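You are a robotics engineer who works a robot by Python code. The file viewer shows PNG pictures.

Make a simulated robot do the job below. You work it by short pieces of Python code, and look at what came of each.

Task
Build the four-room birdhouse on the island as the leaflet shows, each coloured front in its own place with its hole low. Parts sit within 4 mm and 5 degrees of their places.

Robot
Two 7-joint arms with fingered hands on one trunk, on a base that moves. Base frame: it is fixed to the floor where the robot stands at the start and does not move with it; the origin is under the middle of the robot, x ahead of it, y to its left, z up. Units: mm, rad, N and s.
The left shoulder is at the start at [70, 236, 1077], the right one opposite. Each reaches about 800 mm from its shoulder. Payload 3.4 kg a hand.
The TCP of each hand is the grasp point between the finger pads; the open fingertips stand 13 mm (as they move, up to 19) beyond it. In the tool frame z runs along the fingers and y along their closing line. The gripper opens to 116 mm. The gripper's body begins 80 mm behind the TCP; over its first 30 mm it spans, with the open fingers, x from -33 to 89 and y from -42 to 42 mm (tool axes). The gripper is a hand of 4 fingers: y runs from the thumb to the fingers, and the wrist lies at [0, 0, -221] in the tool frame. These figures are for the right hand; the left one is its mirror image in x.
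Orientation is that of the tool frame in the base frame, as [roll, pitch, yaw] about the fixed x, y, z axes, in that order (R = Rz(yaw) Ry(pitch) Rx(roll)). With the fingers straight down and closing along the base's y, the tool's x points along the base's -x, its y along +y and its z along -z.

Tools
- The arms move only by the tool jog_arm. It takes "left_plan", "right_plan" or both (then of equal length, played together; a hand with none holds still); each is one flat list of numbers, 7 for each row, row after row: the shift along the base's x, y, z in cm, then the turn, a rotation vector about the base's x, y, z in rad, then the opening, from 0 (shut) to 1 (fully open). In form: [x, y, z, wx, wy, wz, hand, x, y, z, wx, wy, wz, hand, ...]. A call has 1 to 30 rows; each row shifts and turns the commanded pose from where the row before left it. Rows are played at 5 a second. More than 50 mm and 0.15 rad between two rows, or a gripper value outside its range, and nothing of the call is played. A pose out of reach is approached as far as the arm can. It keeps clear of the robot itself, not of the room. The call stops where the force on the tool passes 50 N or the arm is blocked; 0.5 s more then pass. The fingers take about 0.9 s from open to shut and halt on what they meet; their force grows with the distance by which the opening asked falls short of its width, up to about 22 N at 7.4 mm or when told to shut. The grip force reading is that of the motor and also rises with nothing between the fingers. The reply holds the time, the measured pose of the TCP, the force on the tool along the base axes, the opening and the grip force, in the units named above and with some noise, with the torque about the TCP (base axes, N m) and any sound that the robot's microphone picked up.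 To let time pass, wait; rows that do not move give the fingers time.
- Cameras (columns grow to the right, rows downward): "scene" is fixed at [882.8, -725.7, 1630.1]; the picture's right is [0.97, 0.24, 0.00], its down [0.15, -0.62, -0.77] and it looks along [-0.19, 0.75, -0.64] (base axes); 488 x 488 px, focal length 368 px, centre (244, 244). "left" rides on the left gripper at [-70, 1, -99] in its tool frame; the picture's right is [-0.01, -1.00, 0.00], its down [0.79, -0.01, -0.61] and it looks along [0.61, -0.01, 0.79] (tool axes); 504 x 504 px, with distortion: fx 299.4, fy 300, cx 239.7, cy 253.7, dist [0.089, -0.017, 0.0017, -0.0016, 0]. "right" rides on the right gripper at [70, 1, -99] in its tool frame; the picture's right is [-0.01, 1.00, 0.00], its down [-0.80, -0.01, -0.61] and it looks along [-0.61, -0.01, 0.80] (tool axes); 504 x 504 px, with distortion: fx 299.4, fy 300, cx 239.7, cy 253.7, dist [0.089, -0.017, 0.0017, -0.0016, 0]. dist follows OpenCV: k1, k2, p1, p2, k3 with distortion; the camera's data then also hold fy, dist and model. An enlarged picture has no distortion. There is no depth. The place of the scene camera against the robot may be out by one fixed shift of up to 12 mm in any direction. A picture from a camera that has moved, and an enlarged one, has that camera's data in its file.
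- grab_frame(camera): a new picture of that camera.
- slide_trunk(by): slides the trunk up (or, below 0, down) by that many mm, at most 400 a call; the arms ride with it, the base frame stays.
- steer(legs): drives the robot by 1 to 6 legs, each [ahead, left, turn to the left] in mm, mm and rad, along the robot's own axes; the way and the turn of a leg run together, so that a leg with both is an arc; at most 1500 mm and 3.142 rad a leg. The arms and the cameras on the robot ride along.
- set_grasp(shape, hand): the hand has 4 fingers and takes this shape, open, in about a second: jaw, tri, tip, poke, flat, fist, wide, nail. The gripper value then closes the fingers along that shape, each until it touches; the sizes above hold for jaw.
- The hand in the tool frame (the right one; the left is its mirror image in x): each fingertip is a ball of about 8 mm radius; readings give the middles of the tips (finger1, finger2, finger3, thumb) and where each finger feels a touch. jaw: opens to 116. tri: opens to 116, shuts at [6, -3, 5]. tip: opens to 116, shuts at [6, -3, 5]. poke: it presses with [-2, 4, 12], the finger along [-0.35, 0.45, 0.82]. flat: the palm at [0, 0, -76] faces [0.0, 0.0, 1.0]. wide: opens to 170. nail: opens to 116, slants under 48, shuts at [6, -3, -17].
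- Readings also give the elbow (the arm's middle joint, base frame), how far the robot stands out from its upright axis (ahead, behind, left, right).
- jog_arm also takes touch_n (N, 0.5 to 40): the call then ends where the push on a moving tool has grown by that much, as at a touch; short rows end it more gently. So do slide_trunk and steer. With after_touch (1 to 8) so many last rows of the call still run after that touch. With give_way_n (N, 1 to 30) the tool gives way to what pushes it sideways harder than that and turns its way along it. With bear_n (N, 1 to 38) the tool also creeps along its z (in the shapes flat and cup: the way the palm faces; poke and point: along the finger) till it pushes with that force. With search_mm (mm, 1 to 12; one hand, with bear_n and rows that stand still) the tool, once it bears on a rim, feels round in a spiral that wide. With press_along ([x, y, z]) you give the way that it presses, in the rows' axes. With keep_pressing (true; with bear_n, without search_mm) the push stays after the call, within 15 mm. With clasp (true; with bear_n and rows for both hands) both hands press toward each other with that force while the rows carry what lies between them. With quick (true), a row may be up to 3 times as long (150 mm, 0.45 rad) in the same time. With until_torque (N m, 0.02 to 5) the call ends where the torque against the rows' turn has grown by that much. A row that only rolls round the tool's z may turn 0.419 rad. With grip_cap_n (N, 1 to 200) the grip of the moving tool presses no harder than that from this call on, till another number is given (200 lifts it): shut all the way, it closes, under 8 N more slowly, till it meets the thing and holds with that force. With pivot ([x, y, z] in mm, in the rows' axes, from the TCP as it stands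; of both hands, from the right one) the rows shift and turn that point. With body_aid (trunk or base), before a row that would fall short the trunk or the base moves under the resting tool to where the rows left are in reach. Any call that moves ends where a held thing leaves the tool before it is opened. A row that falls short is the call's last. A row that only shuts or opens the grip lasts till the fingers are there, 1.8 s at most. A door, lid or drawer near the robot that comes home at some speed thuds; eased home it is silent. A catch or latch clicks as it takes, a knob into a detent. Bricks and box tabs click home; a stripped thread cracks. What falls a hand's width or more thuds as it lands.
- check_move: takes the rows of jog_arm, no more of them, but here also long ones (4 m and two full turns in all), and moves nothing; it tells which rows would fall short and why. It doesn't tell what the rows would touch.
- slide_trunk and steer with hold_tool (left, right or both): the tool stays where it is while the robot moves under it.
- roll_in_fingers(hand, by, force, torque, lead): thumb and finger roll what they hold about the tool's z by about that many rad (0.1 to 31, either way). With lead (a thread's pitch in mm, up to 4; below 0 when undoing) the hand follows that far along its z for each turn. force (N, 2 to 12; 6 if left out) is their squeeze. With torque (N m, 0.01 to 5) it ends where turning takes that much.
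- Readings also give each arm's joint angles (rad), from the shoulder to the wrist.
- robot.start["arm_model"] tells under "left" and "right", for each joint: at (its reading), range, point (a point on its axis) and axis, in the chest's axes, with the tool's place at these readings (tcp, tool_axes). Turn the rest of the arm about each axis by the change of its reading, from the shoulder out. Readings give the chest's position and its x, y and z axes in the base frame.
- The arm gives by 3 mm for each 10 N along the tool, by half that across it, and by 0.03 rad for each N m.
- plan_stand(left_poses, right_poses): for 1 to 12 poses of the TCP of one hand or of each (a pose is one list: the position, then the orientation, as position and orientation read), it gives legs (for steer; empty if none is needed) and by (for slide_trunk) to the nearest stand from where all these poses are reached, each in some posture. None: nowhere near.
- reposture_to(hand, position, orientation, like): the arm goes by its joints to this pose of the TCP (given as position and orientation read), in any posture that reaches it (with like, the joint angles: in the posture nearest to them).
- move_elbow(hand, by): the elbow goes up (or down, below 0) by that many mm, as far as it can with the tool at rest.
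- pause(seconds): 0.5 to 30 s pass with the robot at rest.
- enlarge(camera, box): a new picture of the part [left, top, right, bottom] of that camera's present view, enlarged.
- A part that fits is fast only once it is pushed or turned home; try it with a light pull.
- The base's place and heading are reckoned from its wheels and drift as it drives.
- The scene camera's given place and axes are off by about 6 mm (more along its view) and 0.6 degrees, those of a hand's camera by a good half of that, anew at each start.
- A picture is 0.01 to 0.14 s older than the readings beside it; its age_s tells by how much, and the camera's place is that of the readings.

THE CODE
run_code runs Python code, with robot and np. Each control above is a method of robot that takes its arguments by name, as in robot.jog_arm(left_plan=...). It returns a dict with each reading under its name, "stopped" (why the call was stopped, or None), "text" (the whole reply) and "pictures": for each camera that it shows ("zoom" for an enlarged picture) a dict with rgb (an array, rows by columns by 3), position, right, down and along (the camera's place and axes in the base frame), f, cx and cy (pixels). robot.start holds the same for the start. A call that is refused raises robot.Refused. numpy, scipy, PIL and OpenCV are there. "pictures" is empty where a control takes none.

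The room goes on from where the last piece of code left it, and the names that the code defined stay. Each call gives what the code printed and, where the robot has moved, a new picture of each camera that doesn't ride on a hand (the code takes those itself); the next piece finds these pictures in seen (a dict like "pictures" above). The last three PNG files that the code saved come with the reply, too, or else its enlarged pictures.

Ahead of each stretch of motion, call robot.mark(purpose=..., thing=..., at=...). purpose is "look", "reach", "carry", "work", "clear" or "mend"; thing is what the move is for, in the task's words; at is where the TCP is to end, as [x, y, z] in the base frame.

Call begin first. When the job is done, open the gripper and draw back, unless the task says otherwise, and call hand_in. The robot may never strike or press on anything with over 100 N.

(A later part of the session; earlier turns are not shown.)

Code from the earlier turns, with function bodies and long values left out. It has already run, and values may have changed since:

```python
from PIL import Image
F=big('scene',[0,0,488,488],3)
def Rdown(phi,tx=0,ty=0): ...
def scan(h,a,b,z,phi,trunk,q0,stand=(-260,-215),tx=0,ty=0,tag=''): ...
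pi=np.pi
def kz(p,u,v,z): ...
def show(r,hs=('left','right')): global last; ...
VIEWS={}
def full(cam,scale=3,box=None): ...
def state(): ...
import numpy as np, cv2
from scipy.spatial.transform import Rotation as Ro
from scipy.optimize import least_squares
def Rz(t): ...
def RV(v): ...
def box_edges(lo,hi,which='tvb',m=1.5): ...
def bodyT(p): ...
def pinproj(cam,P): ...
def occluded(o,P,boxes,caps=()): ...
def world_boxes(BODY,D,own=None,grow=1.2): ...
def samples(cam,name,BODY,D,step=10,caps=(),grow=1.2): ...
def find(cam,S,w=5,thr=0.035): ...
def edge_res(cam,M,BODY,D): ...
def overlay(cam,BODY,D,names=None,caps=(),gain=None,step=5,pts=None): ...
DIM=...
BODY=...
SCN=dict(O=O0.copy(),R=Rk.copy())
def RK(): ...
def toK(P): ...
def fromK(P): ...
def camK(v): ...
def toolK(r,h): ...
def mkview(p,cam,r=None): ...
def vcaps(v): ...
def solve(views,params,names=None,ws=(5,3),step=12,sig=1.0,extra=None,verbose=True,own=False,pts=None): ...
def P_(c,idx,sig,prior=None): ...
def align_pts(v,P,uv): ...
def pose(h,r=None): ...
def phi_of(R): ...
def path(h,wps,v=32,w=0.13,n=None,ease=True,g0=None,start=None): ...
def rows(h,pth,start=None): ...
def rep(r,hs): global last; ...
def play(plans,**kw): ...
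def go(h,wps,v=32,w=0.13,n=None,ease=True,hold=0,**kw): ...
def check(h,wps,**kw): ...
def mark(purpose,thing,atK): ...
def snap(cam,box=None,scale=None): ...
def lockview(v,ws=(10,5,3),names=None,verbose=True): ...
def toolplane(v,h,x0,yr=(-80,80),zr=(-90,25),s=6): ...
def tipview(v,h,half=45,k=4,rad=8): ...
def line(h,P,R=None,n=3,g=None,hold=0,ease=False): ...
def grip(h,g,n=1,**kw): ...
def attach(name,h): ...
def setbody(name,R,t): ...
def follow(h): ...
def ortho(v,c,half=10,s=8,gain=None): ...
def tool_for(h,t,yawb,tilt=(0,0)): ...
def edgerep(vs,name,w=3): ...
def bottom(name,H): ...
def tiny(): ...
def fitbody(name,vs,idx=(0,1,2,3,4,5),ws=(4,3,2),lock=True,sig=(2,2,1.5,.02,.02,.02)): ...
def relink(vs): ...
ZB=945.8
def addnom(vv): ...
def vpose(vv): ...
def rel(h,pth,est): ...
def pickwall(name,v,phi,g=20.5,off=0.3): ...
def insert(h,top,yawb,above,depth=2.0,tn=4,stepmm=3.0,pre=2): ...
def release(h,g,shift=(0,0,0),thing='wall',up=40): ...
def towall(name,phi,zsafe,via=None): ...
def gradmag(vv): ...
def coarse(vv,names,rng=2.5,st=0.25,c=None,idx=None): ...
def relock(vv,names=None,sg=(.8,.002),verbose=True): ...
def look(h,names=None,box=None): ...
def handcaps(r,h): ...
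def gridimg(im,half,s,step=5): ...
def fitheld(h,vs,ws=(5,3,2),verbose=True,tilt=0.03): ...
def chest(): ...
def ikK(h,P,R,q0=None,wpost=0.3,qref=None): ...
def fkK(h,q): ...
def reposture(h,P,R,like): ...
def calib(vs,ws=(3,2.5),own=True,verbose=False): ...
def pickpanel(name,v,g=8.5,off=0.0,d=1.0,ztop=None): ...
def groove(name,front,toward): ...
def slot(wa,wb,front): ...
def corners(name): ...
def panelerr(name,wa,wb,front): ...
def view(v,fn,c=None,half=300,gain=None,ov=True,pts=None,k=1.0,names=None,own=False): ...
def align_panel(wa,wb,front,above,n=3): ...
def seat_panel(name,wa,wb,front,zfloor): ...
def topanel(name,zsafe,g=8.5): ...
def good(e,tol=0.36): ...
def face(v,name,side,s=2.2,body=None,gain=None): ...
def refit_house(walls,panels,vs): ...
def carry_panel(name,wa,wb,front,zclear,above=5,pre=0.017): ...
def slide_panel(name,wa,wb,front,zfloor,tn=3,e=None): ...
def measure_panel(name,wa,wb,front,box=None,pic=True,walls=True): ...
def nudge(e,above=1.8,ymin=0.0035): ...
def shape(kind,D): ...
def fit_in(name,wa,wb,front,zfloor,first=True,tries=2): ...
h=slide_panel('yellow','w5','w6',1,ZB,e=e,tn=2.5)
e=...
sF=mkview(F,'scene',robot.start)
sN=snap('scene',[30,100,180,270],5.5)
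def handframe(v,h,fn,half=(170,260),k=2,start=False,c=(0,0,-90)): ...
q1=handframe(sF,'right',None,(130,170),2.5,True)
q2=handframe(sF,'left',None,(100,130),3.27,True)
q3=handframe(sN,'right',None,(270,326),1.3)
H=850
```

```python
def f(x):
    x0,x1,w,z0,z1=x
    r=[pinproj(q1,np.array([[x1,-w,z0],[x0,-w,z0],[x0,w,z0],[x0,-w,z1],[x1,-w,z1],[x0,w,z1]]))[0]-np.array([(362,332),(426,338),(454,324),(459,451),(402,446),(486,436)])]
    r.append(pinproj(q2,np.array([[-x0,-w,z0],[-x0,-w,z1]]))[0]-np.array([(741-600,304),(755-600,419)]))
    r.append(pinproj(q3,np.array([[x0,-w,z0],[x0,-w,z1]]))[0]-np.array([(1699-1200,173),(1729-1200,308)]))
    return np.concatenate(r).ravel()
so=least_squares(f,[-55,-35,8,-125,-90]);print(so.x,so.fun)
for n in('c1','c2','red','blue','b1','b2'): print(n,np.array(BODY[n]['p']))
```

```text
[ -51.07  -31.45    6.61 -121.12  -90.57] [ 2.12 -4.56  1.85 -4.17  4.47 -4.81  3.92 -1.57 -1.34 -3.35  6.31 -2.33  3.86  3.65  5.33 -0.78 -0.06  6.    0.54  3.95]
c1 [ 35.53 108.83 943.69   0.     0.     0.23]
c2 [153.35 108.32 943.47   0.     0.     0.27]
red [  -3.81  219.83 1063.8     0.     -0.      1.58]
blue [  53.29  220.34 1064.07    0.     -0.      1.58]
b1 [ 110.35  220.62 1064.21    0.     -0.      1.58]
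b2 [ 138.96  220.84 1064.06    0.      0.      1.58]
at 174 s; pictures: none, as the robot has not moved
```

```python
def handpts(h,w,tips=None):
    m=1 if h=='right' else -1;P=[];Rr=[]
    tips=tips or [(x,sy*(w/2+8),5) for x in(-19,19) for sy in(-1,1)]
    for tip in tips:
        tip=np.array(tip,float);sg=np.sign(tip[1]) or 1;b=np.array([np.sign(tip[0])*19,sg*28,-80.])
        d=tip-b;L=np.linalg.norm(d);hh=np.sqrt(max(50.5**2-L*L/4,0));nn=np.array([0,sg*d[2],-sg*d[1]]);nn/=np.linalg.norm(nn);kn=(b+tip)/2+nn*hh
        for s_ in np.linspace(0,1,8): P.append(tip+(kn-tip)*s_);Rr.append(8+2.5*s_);P.append(kn+(b-kn)*s_);Rr.append(11)
    def box(lo,hi,st=8):
        for x in np.linspace(lo[0],hi[0],int((hi[0]-lo[0])/st)+2):
            for y in np.linspace(lo[1],hi[1],int((hi[1]-lo[1])/st)+2):
                for z in np.linspace(lo[2],hi[2],int((hi[2]-lo[2])/15)+2):
                    if x in(lo[0],hi[0]) or y in(lo[1],hi[1]) or z==hi[2]: P.append([m*x,y,z]);Rr.append(0)
    box((-33,-42,-123),(33,42,-76));box((-52,-8,-122),(-33,8,-90));box((33,-15,-125),(89,15,-88))
    for z in np.arange(-135,-230,-12): P.append([0,0,z]);Rr.append(40)
    return np.array(P,float),np.array(Rr)
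def handclear(h,poses,skip=(),lim=25,tips=None):
    out={}
    for P_i,R_i,g in poses:
        pts,rad=handpts(h,g,tips);W=pts@R_i.T+P_i
        out['tray']=min(out.get('tray',1e9),(W[:,2]-rad).min()-926)
        for k,b in BODY.items():
            if k in skip: continue
            Rb,tb=bodyT(b['p'])
            for lo,hi,R2,t2 in shape(b['kind'],DIM)[1]:
                L=((W-tb)@Rb-t2)@R2;out[k]=min(out.get(k,1e9),(np.linalg.norm(np.maximum(np.maximum(np.array(lo)-L,L-np.array(hi)),0),axis=1)-rad).min())
    return {k:round(float(x),1) for k,x in out.items() if x<lim}
def perch_grasp(name,h,lean=0,side=1,hgt=10.0):
    """tool pose: the pair opposite the camera on the end faces; side=+1: camera toward -y of the body"""
    Rb,tb=bodyT(BODY[name]['p']);m=1 if h=='right' else -1
    R=RV(Rb[:,0]*lean)@Rdown(BODY[name]['p'][5]-m*side*pi/2)
    return tb+[0,0,hgt-17.5]-R@[-m*19,0,5],R
for name,lean in (('c2',0.05),('c1',-0.04)):
    P,R=perch_grasp(name,'left',lean,hgt=11.5 if lean>0 else 10)
    print(name,P,phi_of(R),handclear('left',[(P+[0,0,dz],R,116) for dz in (0,30,60,90,120)],skip=(name,)+(('c2',) if name=='c1' else ())))
    Rb,tb=bodyT(BODY[name]['p']);Rr,tr=R.T@Rb,R.T@(tb-P)
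    for bt in (-257,-93):
        Rt=Rz(pi/2)@Rr.T;Pt=np.array([200.3,bt,ZB+17.5])-Rt@tr
        print('   put',Pt,phi_of(Rt),handclear('left',[(Pt,Rt,116),(Pt+[0,0,60],Rt,116)],skip=(name,)))
        for dtr in (0,-80,-140):
            print('     trunk',dtr,ikK('left',Pt-[0,0,dtr],Rt,[1.2,.2,-1.5,1.2,1.3,-1.4,2.5])[:3])
    for dtr in (0,-80,-140): print('   pick trunk',dtr,ikK('left',P-[0,0,dtr],R)[:3],ikK('left',P-[0,0,dtr-190],R)[:3])
```

```text
c2 [158.5   89.79 941.52] 1.8423146273703908 {'tray': 1.6, 'w6': 4.4, 'yellow': 16.5, 'b2': 8.3, 'c1': 15.0, 'roof': 5.7}
   put [ 219.53 -257.    961.34] 3.141592653589793 {'tray': 21.4, 'base': 3.5, 'floor': -4.2, 'teal': 15.6}
     trunk 0 (array([ 1.09, -0.4 , -1.38,  0.03,  1.11, -1.23,  2.2 ]), np.float64(111.1), np.float64(0.164))
     trunk -80 (array([ 1.22, -0.35, -1.46,  0.48,  1.25, -1.42,  2.4 ]), np.float64(0.0), np.float64(0.0))
     trunk -140 (array([ 1.36, -0.25, -1.54,  0.7 ,  1.42, -1.5 ,  2.51]), np.float64(0.0), np.float64(0.0))
   put [219.53 -93.   961.34] 3.141592653589793 {'tray': 21.4, 'base': 3.4, 'floor': 6.7, 'yellow': 16.7, 'roof': 9.1, 'T': 13.7}
     trunk 0 (array([ 0.98,  0.22, -1.35,  1.03,  1.07, -1.38,  2.36]), np.float64(0.0), np.float64(0.0))
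     trunk -80 (array([ 1.21,  0.33, -1.51,  1.25,  1.31, -1.44,  2.49]), np.float64(0.0), np.float64(0.0))
     trunk -140 (array([ 1.42,  0.37, -1.62,  1.35,  1.49, -1.46,  2.54]), np.float64(0.0), np.float64(0.0))
   pick trunk 0 (array([ 0.87,  0.82, -1.4 ,  1.53,  1.08, -1.25,  1.02]), np.float64(0.0), np.float64(0.0)) (array([ 1.46,  1.03, -1.62,  1.88,  1.45, -1.49,  1.12]), np.float64(0.0), np.float64(0.0))
   pick trunk -80 (array([ 1.09,  0.94, -1.49,  1.73,  1.22, -1.36,  1.08]), np.float64(0.0), np.float64(0.0)) (array([ 1.74,  1.04, -1.71,  1.9 ,  1.64, -1.6 ,  1.11]), np.float64(0.0), np.float64(0.0))
   pick trunk -140 (array([ 1.29,  1.  , -1.56,  1.83,  1.34, -1.43,  1.11]), np.float64(0.0), np.float64(0.0)) (array([ 1.94,  1.01, -1.76,  1.86,  1.77, -1.68,  1.09]), np.float64(0.0), np.float64(0.0))
c1 [ 39.86  90.55 941.94] 1.803577116780543 {'tray': 2.2, 'w6': 7.2, 'red': 19.1, 'blue': 8.9, 'b1': 8.7}
   put [ 219.08 -257.    961.56] 3.141592653589793 {'tray': 21.8, 'base': 2.0, 'floor': -2.3, 'w4': 22.7, 'w5': 23.5, 'teal': 5.7}
     trunk 0 (array([ 1.1 , -0.4 , -1.27,  0.03,  0.98, -1.12,  2.19]), np.float64(113.3), np.float64(0.125))
     trunk -80 (array([ 1.18, -0.23, -1.45,  0.75,  1.13, -1.41,  2.55]), np.float64(0.0), np.float64(0.0))
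     trunk -140 (array([ 1.34, -0.17, -1.52,  0.89,  1.31, -1.48,  2.63]), np.float64(0.0), np.float64(0.0))
   put [219.08 -93.   961.56] 3.141592653589793 {'tray': 21.8, 'base': 1.9, 'floor': 7.3, 'w5': 23.0, 'w6': 23.8, 'yellow': 7.0, 'roof': 10.7, 'T': 21.1}
     trunk 0 (array([ 0.87,  0.26, -1.22,  1.17,  0.87, -1.4 ,  2.4 ]), np.float64(0.0), np.float64(0.0))
     trunk -80 (array([ 1.12,  0.38, -1.4 ,  1.37,  1.13, -1.46,  2.54]), np.float64(0.0), np.float64(0.0))
     trunk -140 (array([ 1.36,  0.42, -1.55,  1.46,  1.35, -1.46,  2.61]), np.float64(0.0), np.float64(0.0))
   pick trunk 0 (array([ 0.57,  1.15, -1.3 ,  2.  ,  0.93, -1.13,  1.15]), np.float64(0.0), np.float64(0.0)) (array([ 1.11,  1.41, -1.32,  2.38,  1.39, -1.44,  1.19]), np.float64(0.0), np.float64(0.0))
   pick trunk -80 (array([ 0.76,  1.29, -1.32,  2.21,  1.09, -1.25,  1.19]), np.float64(0.0), np.float64(0.0)) (array([ 1.46,  1.43, -1.37,  2.4 ,  1.64, -1.61,  1.2 ]), np.float64(0.0), np.float64(0.0))
   pick trunk -140 (array([ 0.94,  1.37, -1.32,  2.32,  1.24, -1.35,  1.19]), np.float64(0.0), np.float64(0.0)) (array([ 1.76,  1.4 , -1.45,  2.36,  1.83, -1.72,  1.21]), np.float64(0.0), np.float64(0.0))
at 174 s; pictures: none, as the robot has not moved
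```

```python
release('left',16,thing='yellow front'); seat_panel('yellow','w5','w6',1,ZB)
Pg,Rg=perch_grasp('c2','left',0.02,hgt=12); print(Pg,handclear('left',[(Pg+[0,0,dz],Rg,116) for dz in (0,30,60,90,120)],skip=('c2',)))
mark('reach','perch',Pg)
p,R=pose('left')
pth=path('left',[(p+[0,0,58],R,16,25),([Pg[0],Pg[1],1140],Rg,116)],v=34)
pth=[(a,b,16 if i<3 else min(116,16+(i-2)*22)) for i,(a,b,_) in enumerate(pth)]
print(len(pth),handclear('left',pth[3:]))
play({'left':pth})
r=robot.slide_trunk(by=-110); rep(r,['left','right']); print(r['left_fingertips'])
vl=look('left'); s=snap('scene',[170,130,310,290]); vr=look('right')
fitbody('yellow',[s,vr],lock=False,sig=(1,.5,2,.005,.005,.01))
view(vl,'a.png',k=0.6); view(s,'b.png',k=0.8)
```

```text
t 175.5 stopped: None
 left K=[ 152.5  -94.2 1081.7] phi=1.5645 tilt=[ 17.8 -29.7] F=[0.5 0.4 0.3] T=[0.02 0.03 0.  ] w=14.4 g=0.1 q=[ 1.66  0.44 -2.    1.75  1.54 -1.18  1.28]
   ["left joints allow a turn about the tool's z of: [4.189, -1.745]", 'left_mean force=[0.31, -0.21, 0.49]']
[158.47  89.92 942.59] {'tray': 3.2, 'w6': 3.9, 'yellow': 17.9, 'b1': 24.0, 'b2': 5.5, 'c1': 14.8, 'roof': 5.5}
9 {}
t 178.2 stopped: None
 left K=[ 157.6   91.  1140.4] phi=1.8405 tilt=[12.1  5. ] F=[ 0.5 -0.3  0.6] T=[-0.    0.03  0.01] w=115.7 g=0.0 q=[ 1.79  1.02 -2.    1.89  1.6  -1.32  1.11]
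   ["left joints allow a turn about the tool's z of: [4.014, -1.92]"]
t 180.0 stopped: None
 left K=[ 159.2   89.4 1031.4] phi=1.8395 tilt=[10.9  5.7] F=[0.8 0.3 0.3] T=[-0.02 -0.02 -0.02] w=115.7 g=0.0 q=[ 1.81  1.01 -2.02  1.89  1.61 -1.31  1.11]
 right K=[  70.6 -480.9 1151.6] phi=-1.5735 tilt=[ 3.  -4.6] F=[ 0.4 -0.4 -0.1] T=[-0.04 -0.01  0.01] w=114.3 g=0.1 q=[ 2.08  1.47 -1.84  2.25  1.75 -1.71 -2.35]
[[-19.5, 66.2, 4.7], [19.5, 65.6, 5.1], [18.6, -66.5, 4.3], [-19.3, -66.3, 4.5]]
  left n 418 med 0.49 in1px 0.75
  visual pose [ 159.14   89.94 1030.29] vs reading [-0.04  0.51 -1.11] [ 0.79 -0.62  1.24]
  right n 679 med 0.24 in1px 0.95
  visual pose [  70.37 -480.95 1152.69] vs reading [-0.21 -0.04  1.09] [-0.34 -1.11  0.17]
  scene n 74 med 0.28 in1px 1.0
yellow [ 153.18  -92.49 1083.5     0.27   -0.2  1575.55] +- [0.69 0.5  1.41 4.87 2.1  3.81]
at 180 s; pictures: scene, a.png, b.png
```

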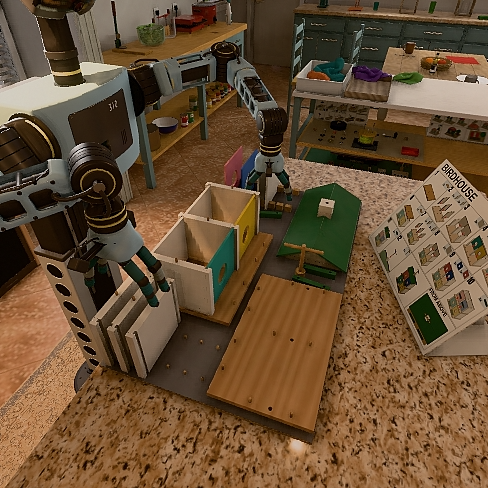

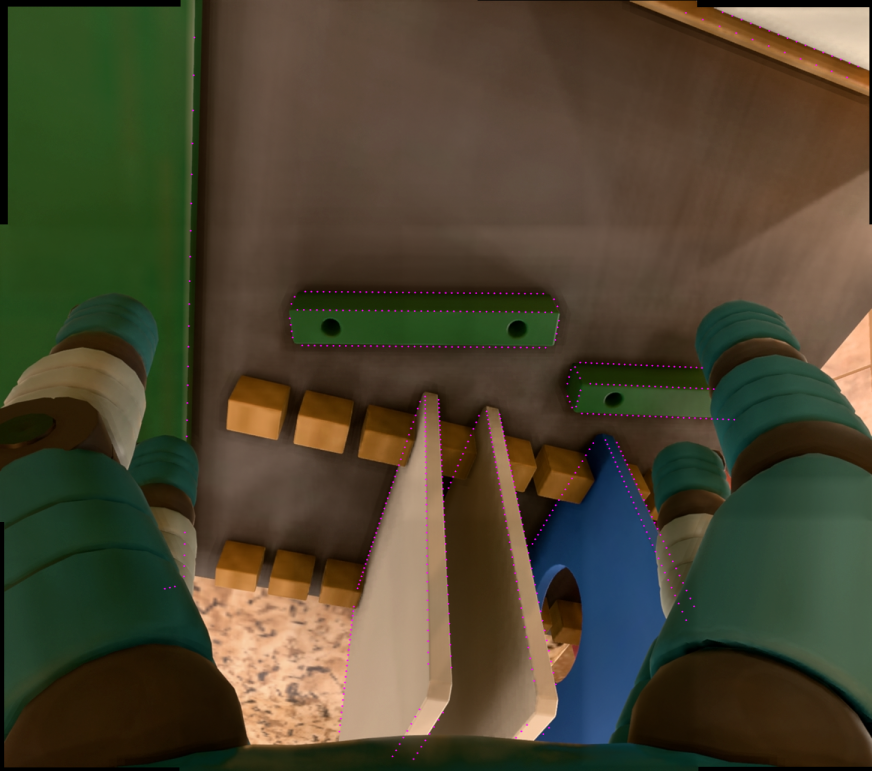

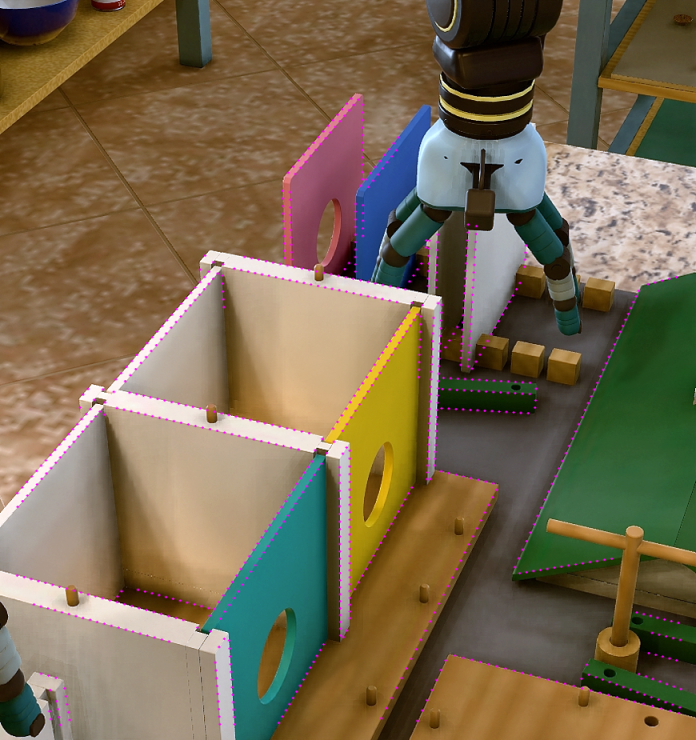

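```python
vs=[vl,s,VIEWS['s1'],VIEWS['l1'],VIEWS['l2']]; relink(vs)
prm=P_(DIM,['cL','cW','cH'],2)
for n in('c1','c2'): prm+=P_(BODY[n]['p'],[0,1,2,5],[2,2,1.5,.02])
solve(vs,prm,names=['c1','c2'],ws=(3,2),step=7,own=True); print({k:DIM[k] for k in('cL','cW','cH')},BODY['c1']['p'],BODY['c2']['p'])
Pg,Rg=perch_grasp('c2','left',0.02,hgt=12); est=vpose(vl); print(Pg,est[0])
pth=rel('left',path('left',[(Pg+[0,0,70],Rg,116),(Pg,Rg,116)],n=18,ease=False,start=est),est)
r=play({'left':pth},touch_n=3)
vl=look('left'); view(vl,'a.png',k=0.6)
```

```text
left n 210 med 0.39 in1px 0.64
  scene n 51 med 0.2 in1px 1.0
  scene n 126 med 0.16 in1px 1.0
  left n 201 med 0.66 in1px 0.69
  left n 203 med 0.63 in1px 0.63
{'cL': np.float64(99.71146993693074), 'cW': np.float64(14.183154914125534), 'cH': np.float64(17.21590122388769)} [np.float64(35.48687350018138), np.float64(108.90385546771229), np.float64(943.618618003508), 0, 0, np.float64(0.23207511437482548)] [np.float64(153.34910177169678), np.float64(108.27109383610973), np.float64(943.3640393106003), 0, 0, np.float64(0.2714387672728088)]
[158.47  89.87 942.48] [ 159.14   89.94 1030.29]
t 184.1 stopped: None
 left K=[158.1  89.3 943.5] phi=1.8395 tilt=[20.  10.3] F=[-0.6  0.5  0. ] T=[ 0.01 -0.03  0.  ] w=115.7 g=0.0 q=[ 1.61  0.93 -2.07  1.79  1.48 -1.13  1.14]
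   ["left joints allow a turn about the tool's z of: [4.014, -1.745]"]
  left n 125 med 0.5 in1px 0.67
  visual pose [157.54  90.08 942.1 ] vs reading [-0.54  0.77 -1.4 ] [ 3.6  -1.23 -1.54]
at 184 s; pictures: scene, a.png
```

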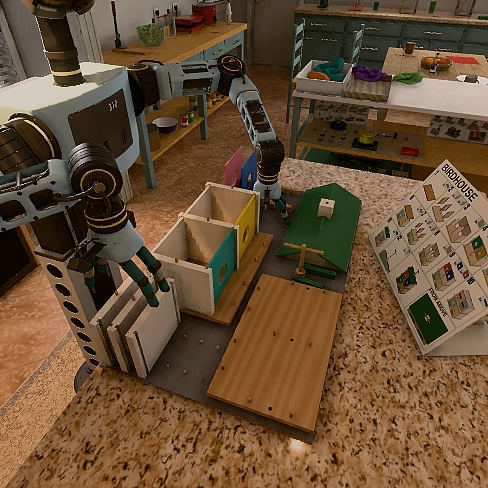

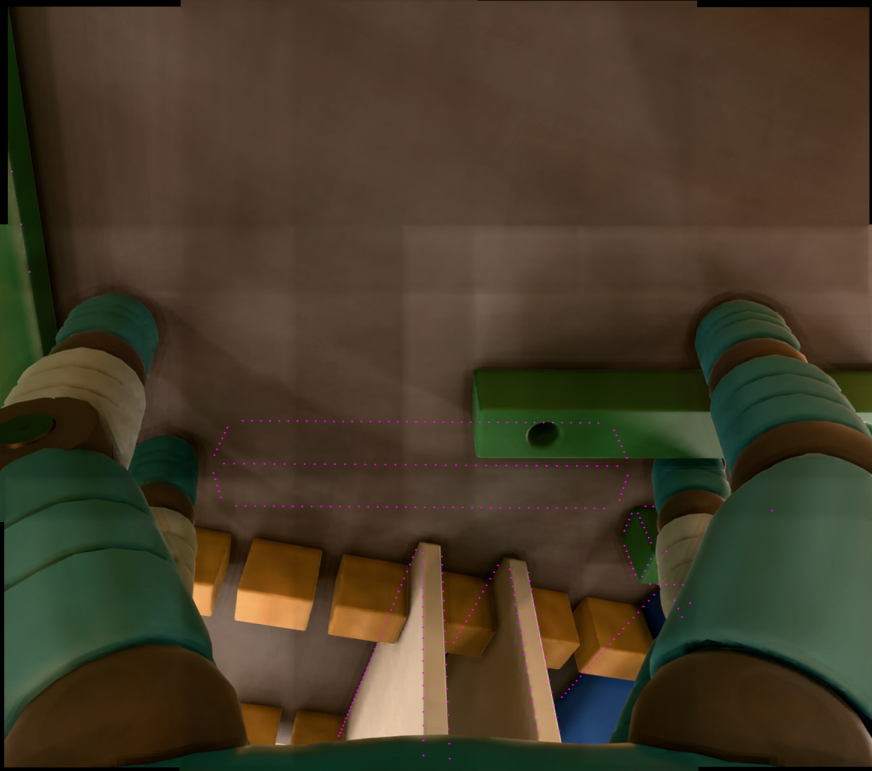

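```python
def onz(vv,u,w,z):
    c=camK(vv);d=c['R']@[(u-c['cx'])/c['f'],(w-c['cy'])/c['f'],1];return c['t']+d*(z-c['t'][2])/d[2]
relock(vl,names=[k for k in BODY if k!='c2'])
hole=onz(vl,543/.6,434/.6,943.4); e1=onz(vl,478/.6,457/.6,943.4); e2=onz(vl,720/.6,458/.6,943.4); print(hole,e1,e2)
u=(e1-e2)/np.linalg.norm(e1-e2); cc=hole-35*u; BODY['c2']['p'][:]=[cc[0],cc[1],943.4,0,0,np.arctan2(u[1],u[0])]; print(BODY['c2']['p'])
fitbody('c2',[vl],lock=False,idx=(0,1,5),ws=(8,4,3))
s=snap('scene',[80,135,372,445],4)
view(vl,'a.png',k=0.5); view(s,'b.png',k=0.9)
print(last['left_fingertips'])
```

```text
left n 108 med 0.75 in1px 0.66
[131.1   85.13 943.4 ] [142.92  95.61 943.4 ] [ 88.38  80.24 943.4 ]
[np.float64(97.40710485047939), np.float64(75.63913169437065), 943.4, 0, 0, np.float64(0.2746400781731395)]
  left n 93 med 1.04 in1px 0.48
c2 [ 97.22  76.18 943.4    0.     0.   270.27] +- [0.07 0.1  3.47]
[[-19.5, 66.2, 4.7], [19.5, 65.6, 5.1], [18.6, -66.5, 4.3], [-19.3, -66.3, 4.5]]
at 184 s; pictures: a.png, b.png
```

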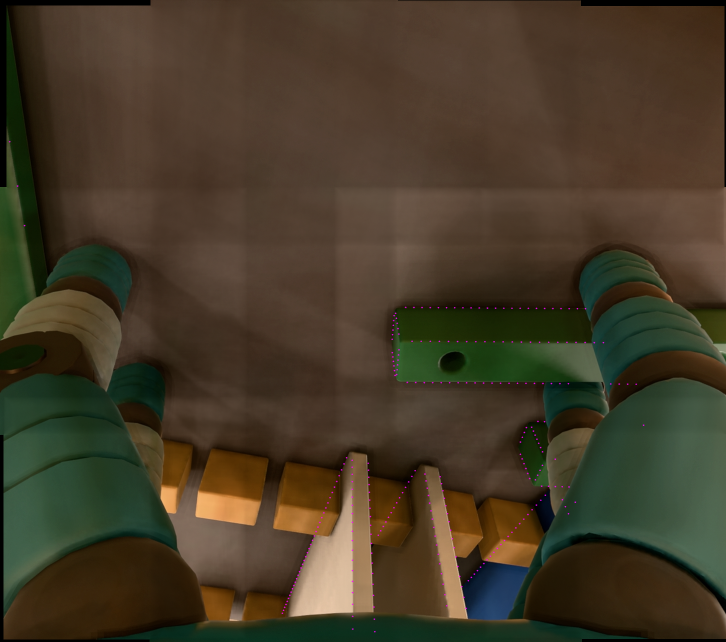

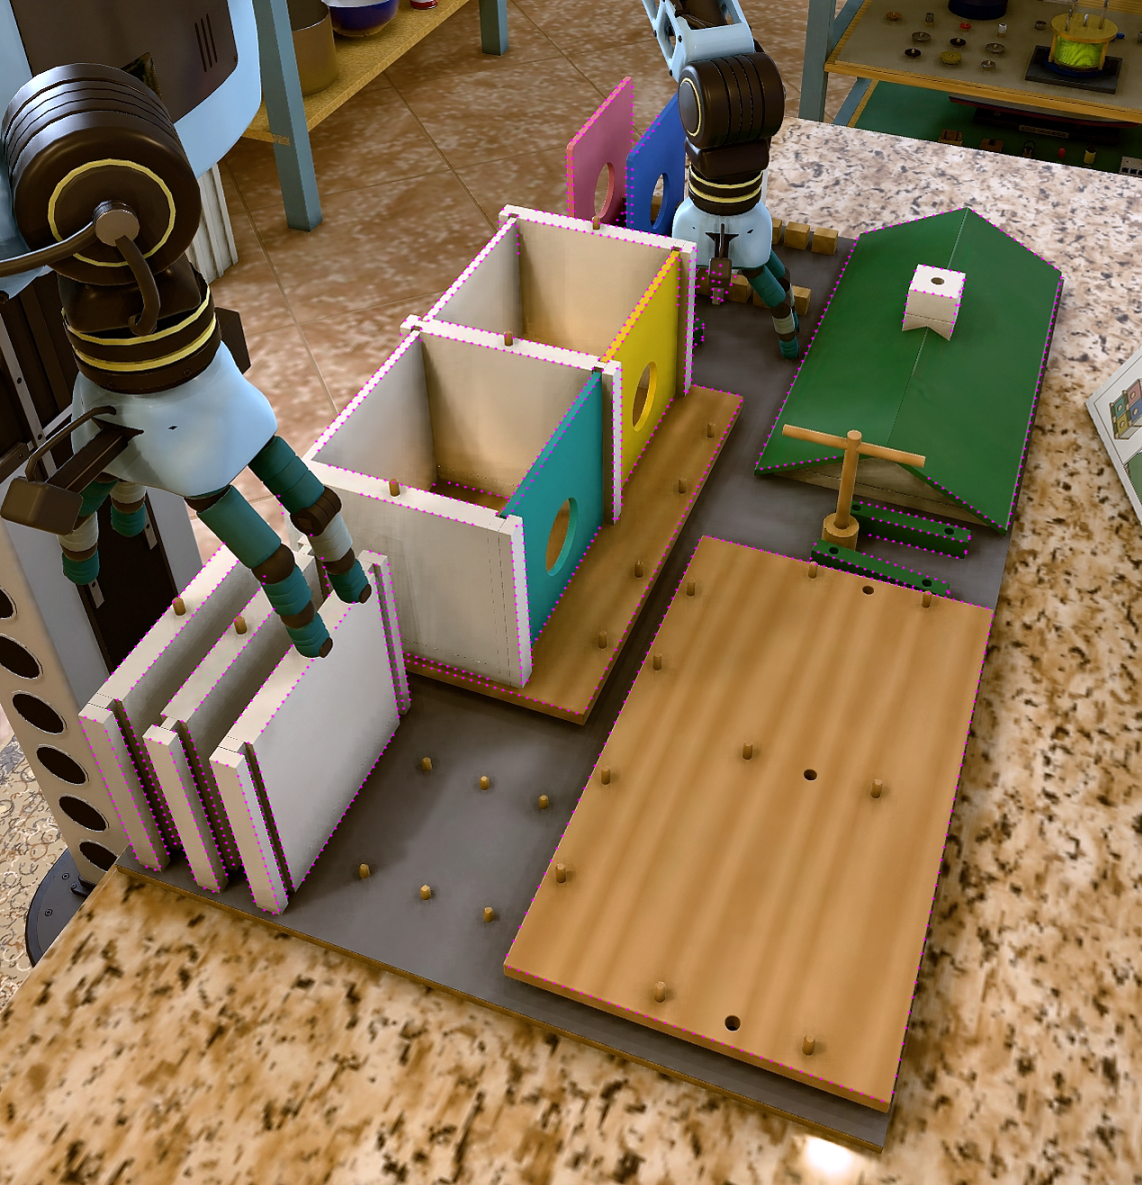

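```python
Rb,tb=bodyT(BODY['c2']['p']); hole=tb+Rb@[35,0,0]; print(hole)
tipL=np.array([19,-30,5.])   # left hand, side away from the camera, toward -a
def finger_pose(F,tilt):
    R=RV(Rb[:,1]*(-tilt))@Rdown(BODY['c2']['p'][5]+pi/2)@RV([0,0,0]); return F-R@tipL,R
F0=hole+[0,0,6.8]; F1=np.array([185.8,119.3,F0[2]])
P0,R0_=finger_pose(F0,0.0); P1,R1_=finger_pose(F1,0.2); print(P0,P1,R1_[:,2],R1_@[19,30,5]+P1)
p,R=pose('left')
pth1=path('left',[(p+[0,0,26],R,116,10),(P0+[0,0,13],R0_,44)],v=14)
pth1=[(a,b,116 if i<2 else max(44,116-(i-1)*18)) for i,(a,b,_) in enumerate(pth1)]
print(len(pth1),handclear('left',pth1+[(P0,R0_,44)],skip=('c2',)),handclear('left',pth1))
drag=[finger_pose(F0+(F1-F0)*t,0.2*t)+(44,) for t in np.linspace(0,1,9)[1:]]
print(handclear('left',drag,skip=('c2',)))
```

```text
[130.95  85.53 943.4 ]
[164.93  75.23 955.2 ] [218.25 108.57 961.06] [ 0.19  0.05 -0.98] [242.47 135.   962.12]
5 {'tray': 7.6, 'w6': 3.6, 'yellow': 16.8, 'b1': 24.4, 'b2': 6.1, 'c1': 15.5, 'roof': 6.3} {'tray': 7.6, 'w6': 3.6, 'yellow': 16.8, 'b1': 24.4, 'b2': 6.1, 'c1': 15.5, 'c2': 0.5, 'roof': 6.3}
{'tray': 16.2, 'w6': 10.9, 'yellow': 22.6, 'b2': 15.8, 'roof': 7.9}
at 184 s; pictures: none, as the robot has not moved
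```

```python
mark('mend','perch',P1)
est=vpose(vl); pe,Re=est
pth=[(pe+[0,0,8],Re,116),(pe+[0,0,20],Re,116)]+[(pe+[0,0,26]+(P0+[0,0,12]-pe-[0,0,26])*t,R0_,g) for t,g in((.25,95),(.55,72),(.85,54),(1,44),(1,44))]
print(handclear('left',pth[1:]))
play({'left':rel('left',pth,est)})
vl=look('left'); print(last['left_fingertips']); view(vl,'a.png',k=0.5,pts=[hole])
fitbody('c2',[vl],lock=False,idx=(0,1,5),ws=(8,4,3))
```

```text
{'tray': 22.6, 'w6': 2.9, 'yellow': 16.7, 'b1': 23.6, 'b2': 5.5, 'c1': 18.4, 'c2': 9.4, 'roof': 15.6}
t 186.1 stopped: None
 left K=[165.8  74.3 967.3] phi=1.8475 tilt=[-1.7  2.2] F=[ 0.4  1.9 -0.2] T=[ 0.01 -0.02  0.01] w=44.5 g=0.1 q=[ 1.66  0.92 -2.05  1.8   1.53 -1.16  1.15]
   ["left joints allow a turn about the tool's z of: [4.014, -1.745]"]
  left n 190 med 0.46 in1px 0.83
  visual pose [165.55  74.85 967.05] vs reading [-0.27  0.6  -0.25] [-0.35 -1.54 -0.22]
[[-18.9, 30.0, 3.9], [19.0, 30.7, 4.8], [19.4, -29.8, 4.0], [-19.2, -29.6, 4.0]]
  left n 54 med 0.64 in1px 0.7
c2 [ 97.46  75.44 943.4    0.     0.   290.88] +- [0.1  0.21 6.12]
at 186 s; pictures: scene, a.png
```

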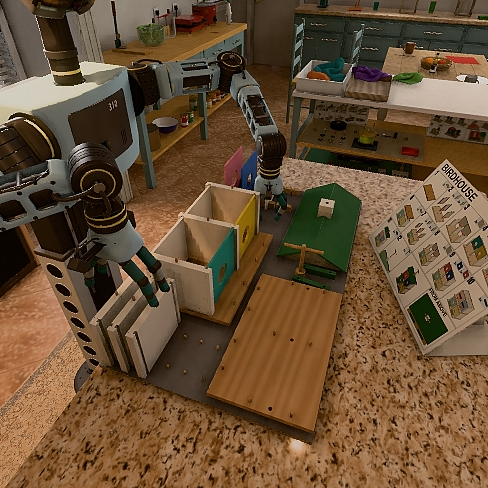

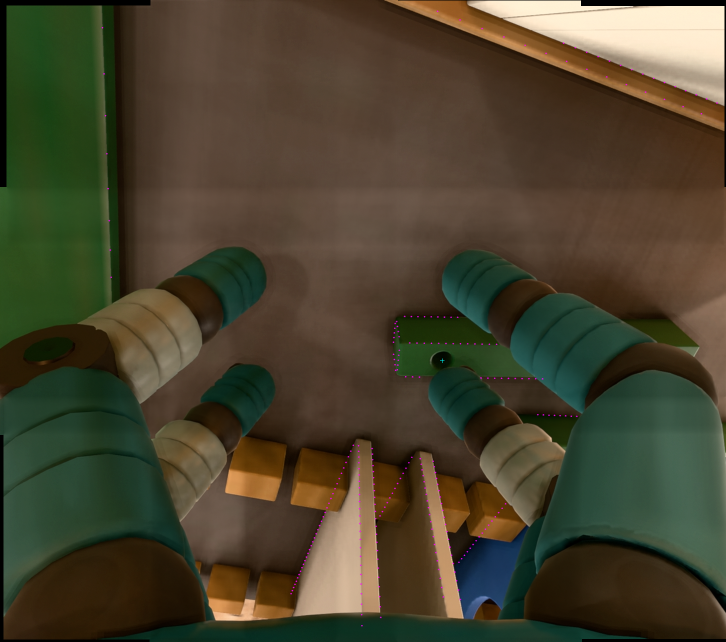

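```python
est=vpose(vl)
r=play({'left':rel('left',[(P0+[0,0,d],R0_,44) for d in(8,4,1.5,-0.5,-2.5)],est)},touch_n=1.5)
print(r['left_fingertips'])
p,R=pose('left'); Fs=p+R@tipL
drag=[]
for t in [.06,.16,.29,.43,.57,.71,.84,.94,1]:
    Rn=RV(Rb[:,1]*(-0.2*t))@R; drag.append((Fs+(F1-F0)*t-Rn@tipL,Rn,44))
r=play({'left':drag},bear_n=2)
vl=look('left',names=[k for k in BODY if k!='c2']); s=snap('scene',[230,150,320,250]); view(vl,'a.png',k=0.5,ov=False); view(s,'b.png',ov=False)
```

```text
t 187.6 stopped: stopped in row 5 (left hand): the force on the tool changed by as much as was asked; the commanded pose now lies on the row's line, as far along as the tool got
 left K=[164.5  75.1 956.6] phi=1.8395 tilt=[-1.4  1.3] F=[-0.3  0.2 -0.8] T=[-0.01  0.01  0.01] w=44.4 g=0.1 q=[ 1.64  0.91 -2.05  1.79  1.52 -1.15  1.14]
   ["left joints allow a turn about the tool's z of: [4.014, -1.745]"]
[[-18.9, 28.5, 4.8], [18.8, 30.6, 5.6], [18.9, -30.1, 5.0], [-18.6, -30.1, 4.1]]
t 189.8 stopped: None
 left K=[216.7 108.7 961.9] phi=1.8395 tilt=[  48.9 -192.2] F=[-0.7 -0.5  0.6] T=[ 0.02 -0.02  0.01] w=44.4 g=0.0 q=[ 1.64  0.93 -2.05  1.74  1.34 -1.05  1.15]
   ["left joints allow a turn about the tool's z of: [4.189, -1.92]"]
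  left n 43 med 0.1 in1px 0.98
  visual pose [218.66 107.77 962.12] vs reading [ 2.   -0.88  0.22] [1.84 1.49 0.68]
at 190 s; pictures: scene, a.png, b.png
```

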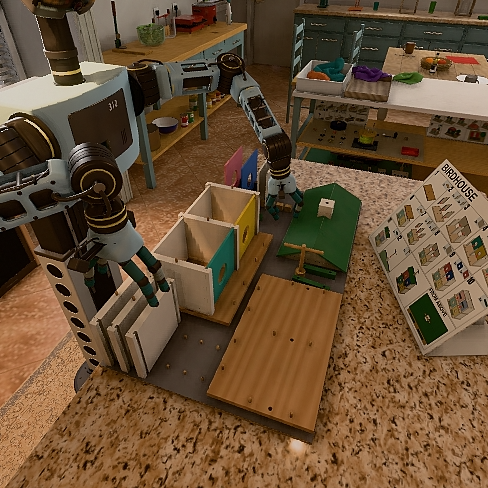

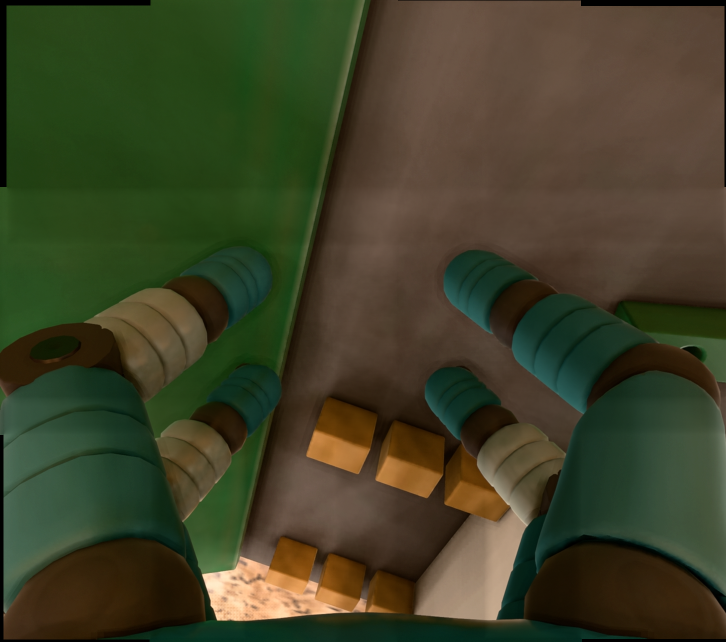

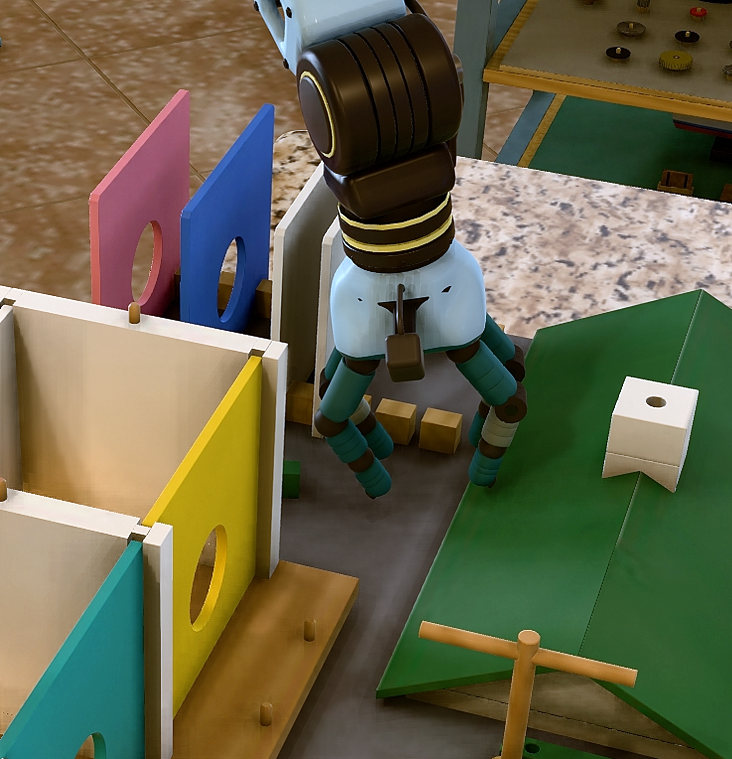

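```python
r0=list(BODY['roof']['p']); s=snap('scene',[260,170,372,290]); fitbody('roof',[s],lock=False,idx=(0,1,5)); print(np.array(BODY['roof']['p'])-r0)
mark('mend','perch',P1)
p,R=pose('left')
go('left',[(p+[-4,-2,12],R,44,6),(P0+[0,0,14],R0_,44,6),(P0+[0,0,6],R0_,44)],v=18,hold=1)
vl=look('left',names=[k for k in BODY if k!='c2']); fitbody('c2',[vl],lock=False,idx=(0,1,5),ws=(8,4,3),sig=(3,3,1,.01,.01,.01))
Rb,tb=bodyT(BODY['c2']['p']); hole=tb+Rb@[35,0,0]; F0=hole+[0,0,6.8]; P0,R0_=finger_pose(F0,0.0); est=vpose(vl)
r=play({'left':rel('left',[(P0+[0,0,d],R0_,44) for d in(3,0.5,-1.5,-2.2,-2.2,-2.2,-2.2)],est)}); print(r['left_fingertips'])
vl=look('left',names=[k for k in BODY if k!='c2']); view(vl,'a.png',k=0.5,pts=[hole])
```

```text
scene n 194 med 0.13 in1px 0.97
roof [ 338.49  112.55  989.      0.      0.   1580.48] +- [0.11 0.2  0.98]
[ 0.02 -0.04  0.    0.    0.    0.  ]
t 191.6 stopped: None
 left K=[167.3  73.  961.4] phi=1.8395 tilt=[ 0.2 -0.6] F=[ 0.2 -0.1 -0.5] T=[0.01 0.02 0.01] w=44.4 g=0.0 q=[ 1.62  0.92 -2.01  1.79  1.5  -1.17  1.14]
   ["left joints allow a turn about the tool's z of: [4.014, -1.745]"]
  left n 128 med 0.38 in1px 0.91
  visual pose [166.94  75.8  960.49] vs reading [-0.32  2.8  -0.91] [-0.04 -1.21 -0.88]
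  left n 52 med 0.91 in1px 0.54
c2 [ 97.78  75.9  943.4    0.     0.   294.77] +- [0.1  0.2  5.39]
t 193.2 stopped: None
 left K=[165.4  75.8 957.7] phi=1.8645 tilt=[5.4 6.4] F=[ 0.3  0.  11.9] T=[ 0.09  0.42 -0.05] w=44.4 g=0.0 q=[ 1.61  0.91 -2.01  1.78  1.51 -1.17  1.16]
   ["left joints allow a turn about the tool's z of: [4.189, -1.745]", 'left_mean force=[-0.19, 0.6, 11.1]', 'left_touch=[None, None, [16.6, -32.3, 13.2], None]']
[[-18.9, 28.5, 4.8], [18.8, 30.6, 5.6], [18.6, -28.6, 4.6], [-18.6, -30.1, 4.1]]
  left n 131 med 0.4 in1px 0.89
  visual pose [165.23  76.1  957.34] vs reading [-0.13  0.29 -0.36] [-1.89  1.46 -1.15]
at 193 s; pictures: scene, a.png
```

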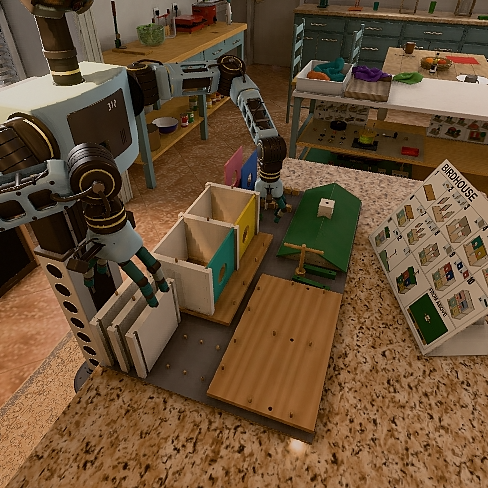

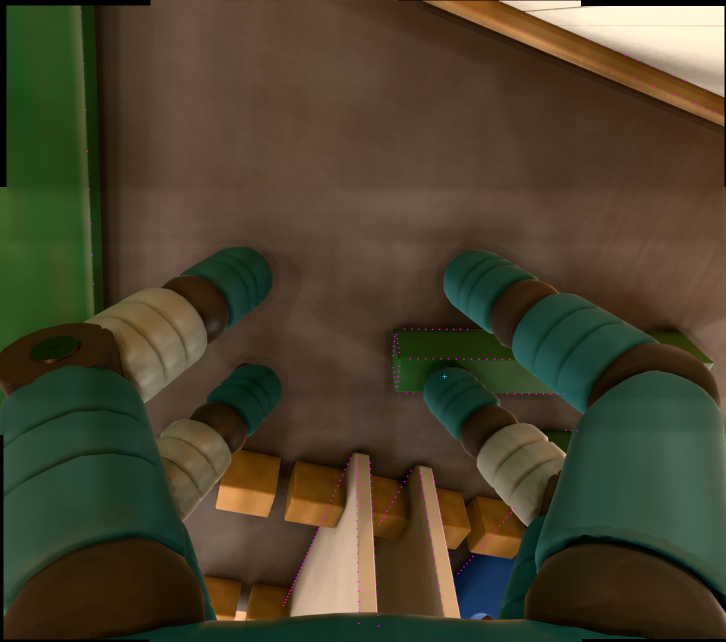

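```python
p,R=pose('left'); Fs=p+R@tipL; D_=F1-F0; D_[2]=0
def dragrows(ts,dz):
    out=[]
    for t in ts:
        Rn=RV(Rb[:,1]*(-0.2*t))@R; out.append((Fs+D_*t+[0,0,dz]-Rn@tipL,Rn,44))
    return out
r=play({'left':dragrows([0,.04,.1,.17,.24,.24],1.8)}); print(r['left_fingertips'])
vl=look('left',names=[k for k in BODY if k!='c2']); view(vl,'a.png',k=0.5,pts=[hole])
```

```text
t 195.1 stopped: None
 left K=[176.2  82.6 958.7] phi=1.8705 tilt=[ 23.1 -37.4] F=[-1.8 -1.2  4.6] T=[0.03 0.18 0.04] w=44.4 g=0.1 q=[ 1.61  0.92 -2.01  1.77  1.46 -1.16  1.17]
   ["left joints allow a turn about the tool's z of: [4.189, -1.745]", 'left_touch=[None, None, [19.8, -32.7, 13.3], None]']
[[-18.9, 28.5, 4.8], [18.8, 30.6, 5.6], [19.3, -29.5, 4.7], [-18.6, -30.1, 4.1]]
  left n 109 med 0.61 in1px 0.8
  visual pose [176.65  82.62 958.92] vs reading [0.46 0.01 0.22] [-2.44  1.33 -1.93]
at 195 s; pictures: scene, a.png
```

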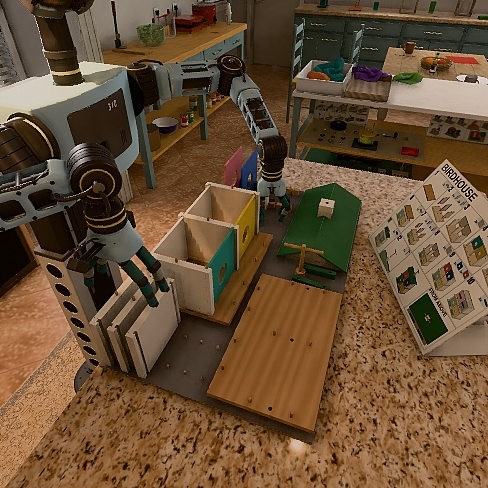

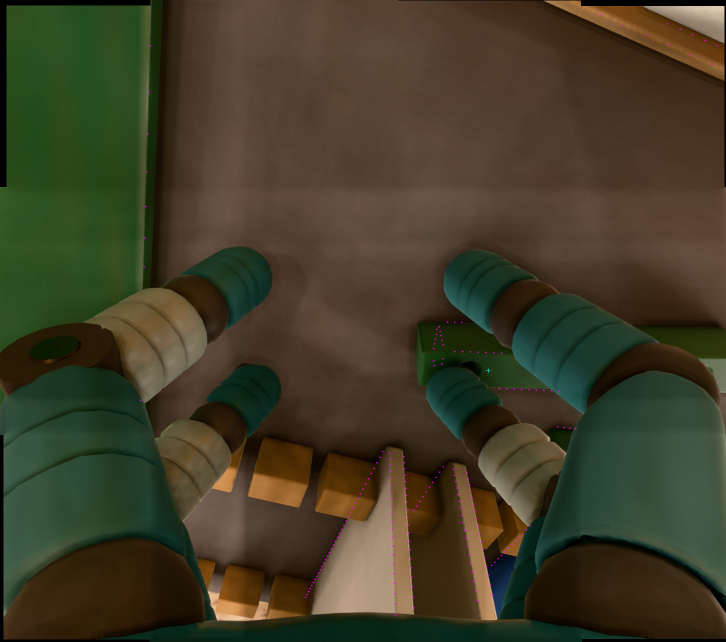

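```python
BODY['c2']['p'][0]+=5; BODY['c2']['p'][1]+=1.5
fitbody('c2',[vl],lock=False,idx=(0,1,5),ws=(14,8,4,3),sig=(4,4,1,.01,.01,.05))
def cross_grasp(name,s_=-8,hgt=10.5):
    Rb,tb=bodyT(BODY[name]['p']);R=Rdown(BODY[name]['p'][5]);return tb+Rb@[s_,0,hgt-17.5]-R@[0,0,5],R
Pc,Rc_=cross_grasp('c2'); print(Pc,handclear('left',[(Pc+[0,0,dz],Rc_,24) for dz in range(0,160,15)],skip=('c2',)))
Pn=np.array([187,80-8,Pc[2]]); Rn=Rdown(pi/2); print(handclear('left',[(Pn+[0,0,dz],Rn,26) for dz in range(0,160,15)],skip=('c2',)))
keep=list(BODY['c2']['p']); BODY['c2']['p'][:]=[187,80,943.4,0,0,pi/2]
Pg,Rg=perch_grasp('c2','left',0.0,hgt=12); print(Pg,phi_of(Rg),handclear('left',[(Pg+[0,0,dz],Rg,116) for dz in range(0,160,15)],skip=('c2',))); BODY['c2']['p'][:]=keep
p,R=pose('left')
pth=path('left',[(p+[0,0,30],R,44,10),([150,75,1085],R,44,30),([Pc[0]+10,Pc[1],1095],Rc_,24,25),(Pc+[0,0,45],Rc_,24)],v=30,w=0.14)
print(len(pth),handclear('left',path('left',[(p+[0,0,30],R,44,10),([150,75,1085],R,44,30),([Pc[0]+10,Pc[1],1095],Rc_,24,25),(Pc+[0,0,45],Rc_,24)],v=8,w=0.05),skip=('c2',)))
view(vl,'a.png',k=0.5)
```

```text
left n 48 med 0.79 in1px 0.67
c2 [103.45  76.54 943.4    0.     0.   337.36] +- [0.09 0.15 4.35]
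[ 95.9   73.89 941.4 ] {'tray': 2.4, 'base': 24.1, 'w6': 11.5, 'blue': 16.2, 'b1': 7.4, 'c1': 4.9}
{'tray': 2.4, 'w6': 7.3, 'yellow': 16.3, 'roof': 16.0}
[206.   80.  942.9] 3.141592653589793 {'tray': 3.9, 'base': 5.8, 'w6': 17.7, 'roof': 7.0}
21 {'tray': 20.6, 'w6': 11.6, 'blue': 16.2, 'b1': 5.4, 'b2': 16.8}
at 195 s; pictures: a.png
```

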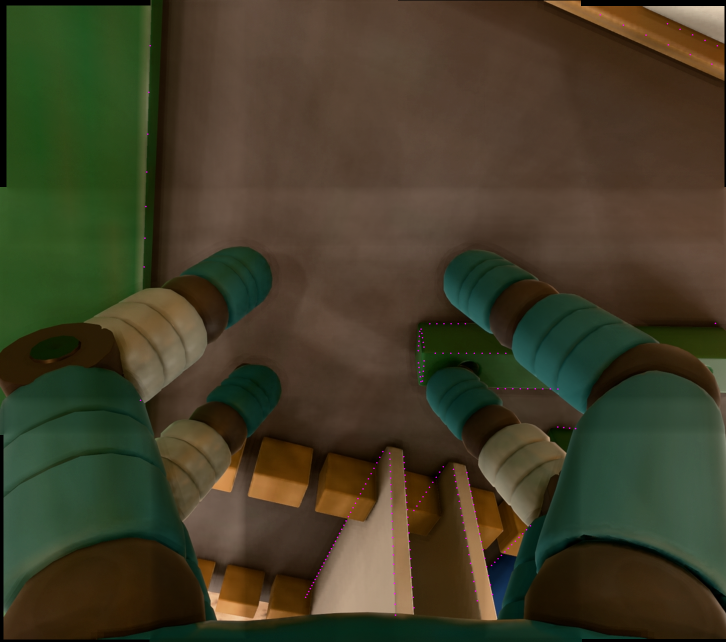

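```python
Pc,Rc_=cross_grasp('c2',hgt=11.5); mark('mend','perch',Pc)
wps=[(p+[0,0,30],R,44,10),([160,76,1095],RV([0,0,-0.25])@Rdown(phi_of(R)),44,30),([Pc[0]+8,Pc[1]-2,1100],Rc_,44,25),(Pc+[0,0,50],Rc_,44)]
pth=path('left',wps,v=32,w=0.14); N=len(pth); pth=[(a,b,44 if i<5 else (33 if i==5 else 23)) for i,(a,b,_) in enumerate(pth)]
print(N,handclear('left',pth,skip=('c2',)))
play({'left':pth})
vl=look('left',names=[k for k in BODY if k!='c2']); fitbody('c2',[vl],lock=False,idx=(0,1,5),ws=(10,5,3),sig=(3,3,1,.01,.01,.05)); view(vl,'a.png',k=0.5)
```

```text
19 {'w6': 11.1, 'blue': 16.5, 'b1': 6.8, 'b2': 16.8}
t 199.5 stopped: None
 left K=[ 97.6  75.4 990. ] phi=0.3345 tilt=[-9.8  1.9] F=[ 0.3 -0.4  0.5] T=[-0.02 -0.04  0.01] w=22.5 g=0.0 q=[ 1.64  1.13 -1.98  2.12  1.42 -1.26 -0.24]
   ["left joints allow a turn about the tool's z of: [2.618, -3.142]"]
  left n 212 med 0.62 in1px 0.71
  visual pose [ 98.7   74.67 990.73] vs reading [ 1.09 -0.74  0.73] [-1.81  3.5  -2.93]
  left n 89 med 0.19 in1px 0.98
c2 [104.93  76.45 943.4    0.     0.   317.11] +- [0.09 0.05 1.54]
at 200 s; pictures: scene, a.png
```

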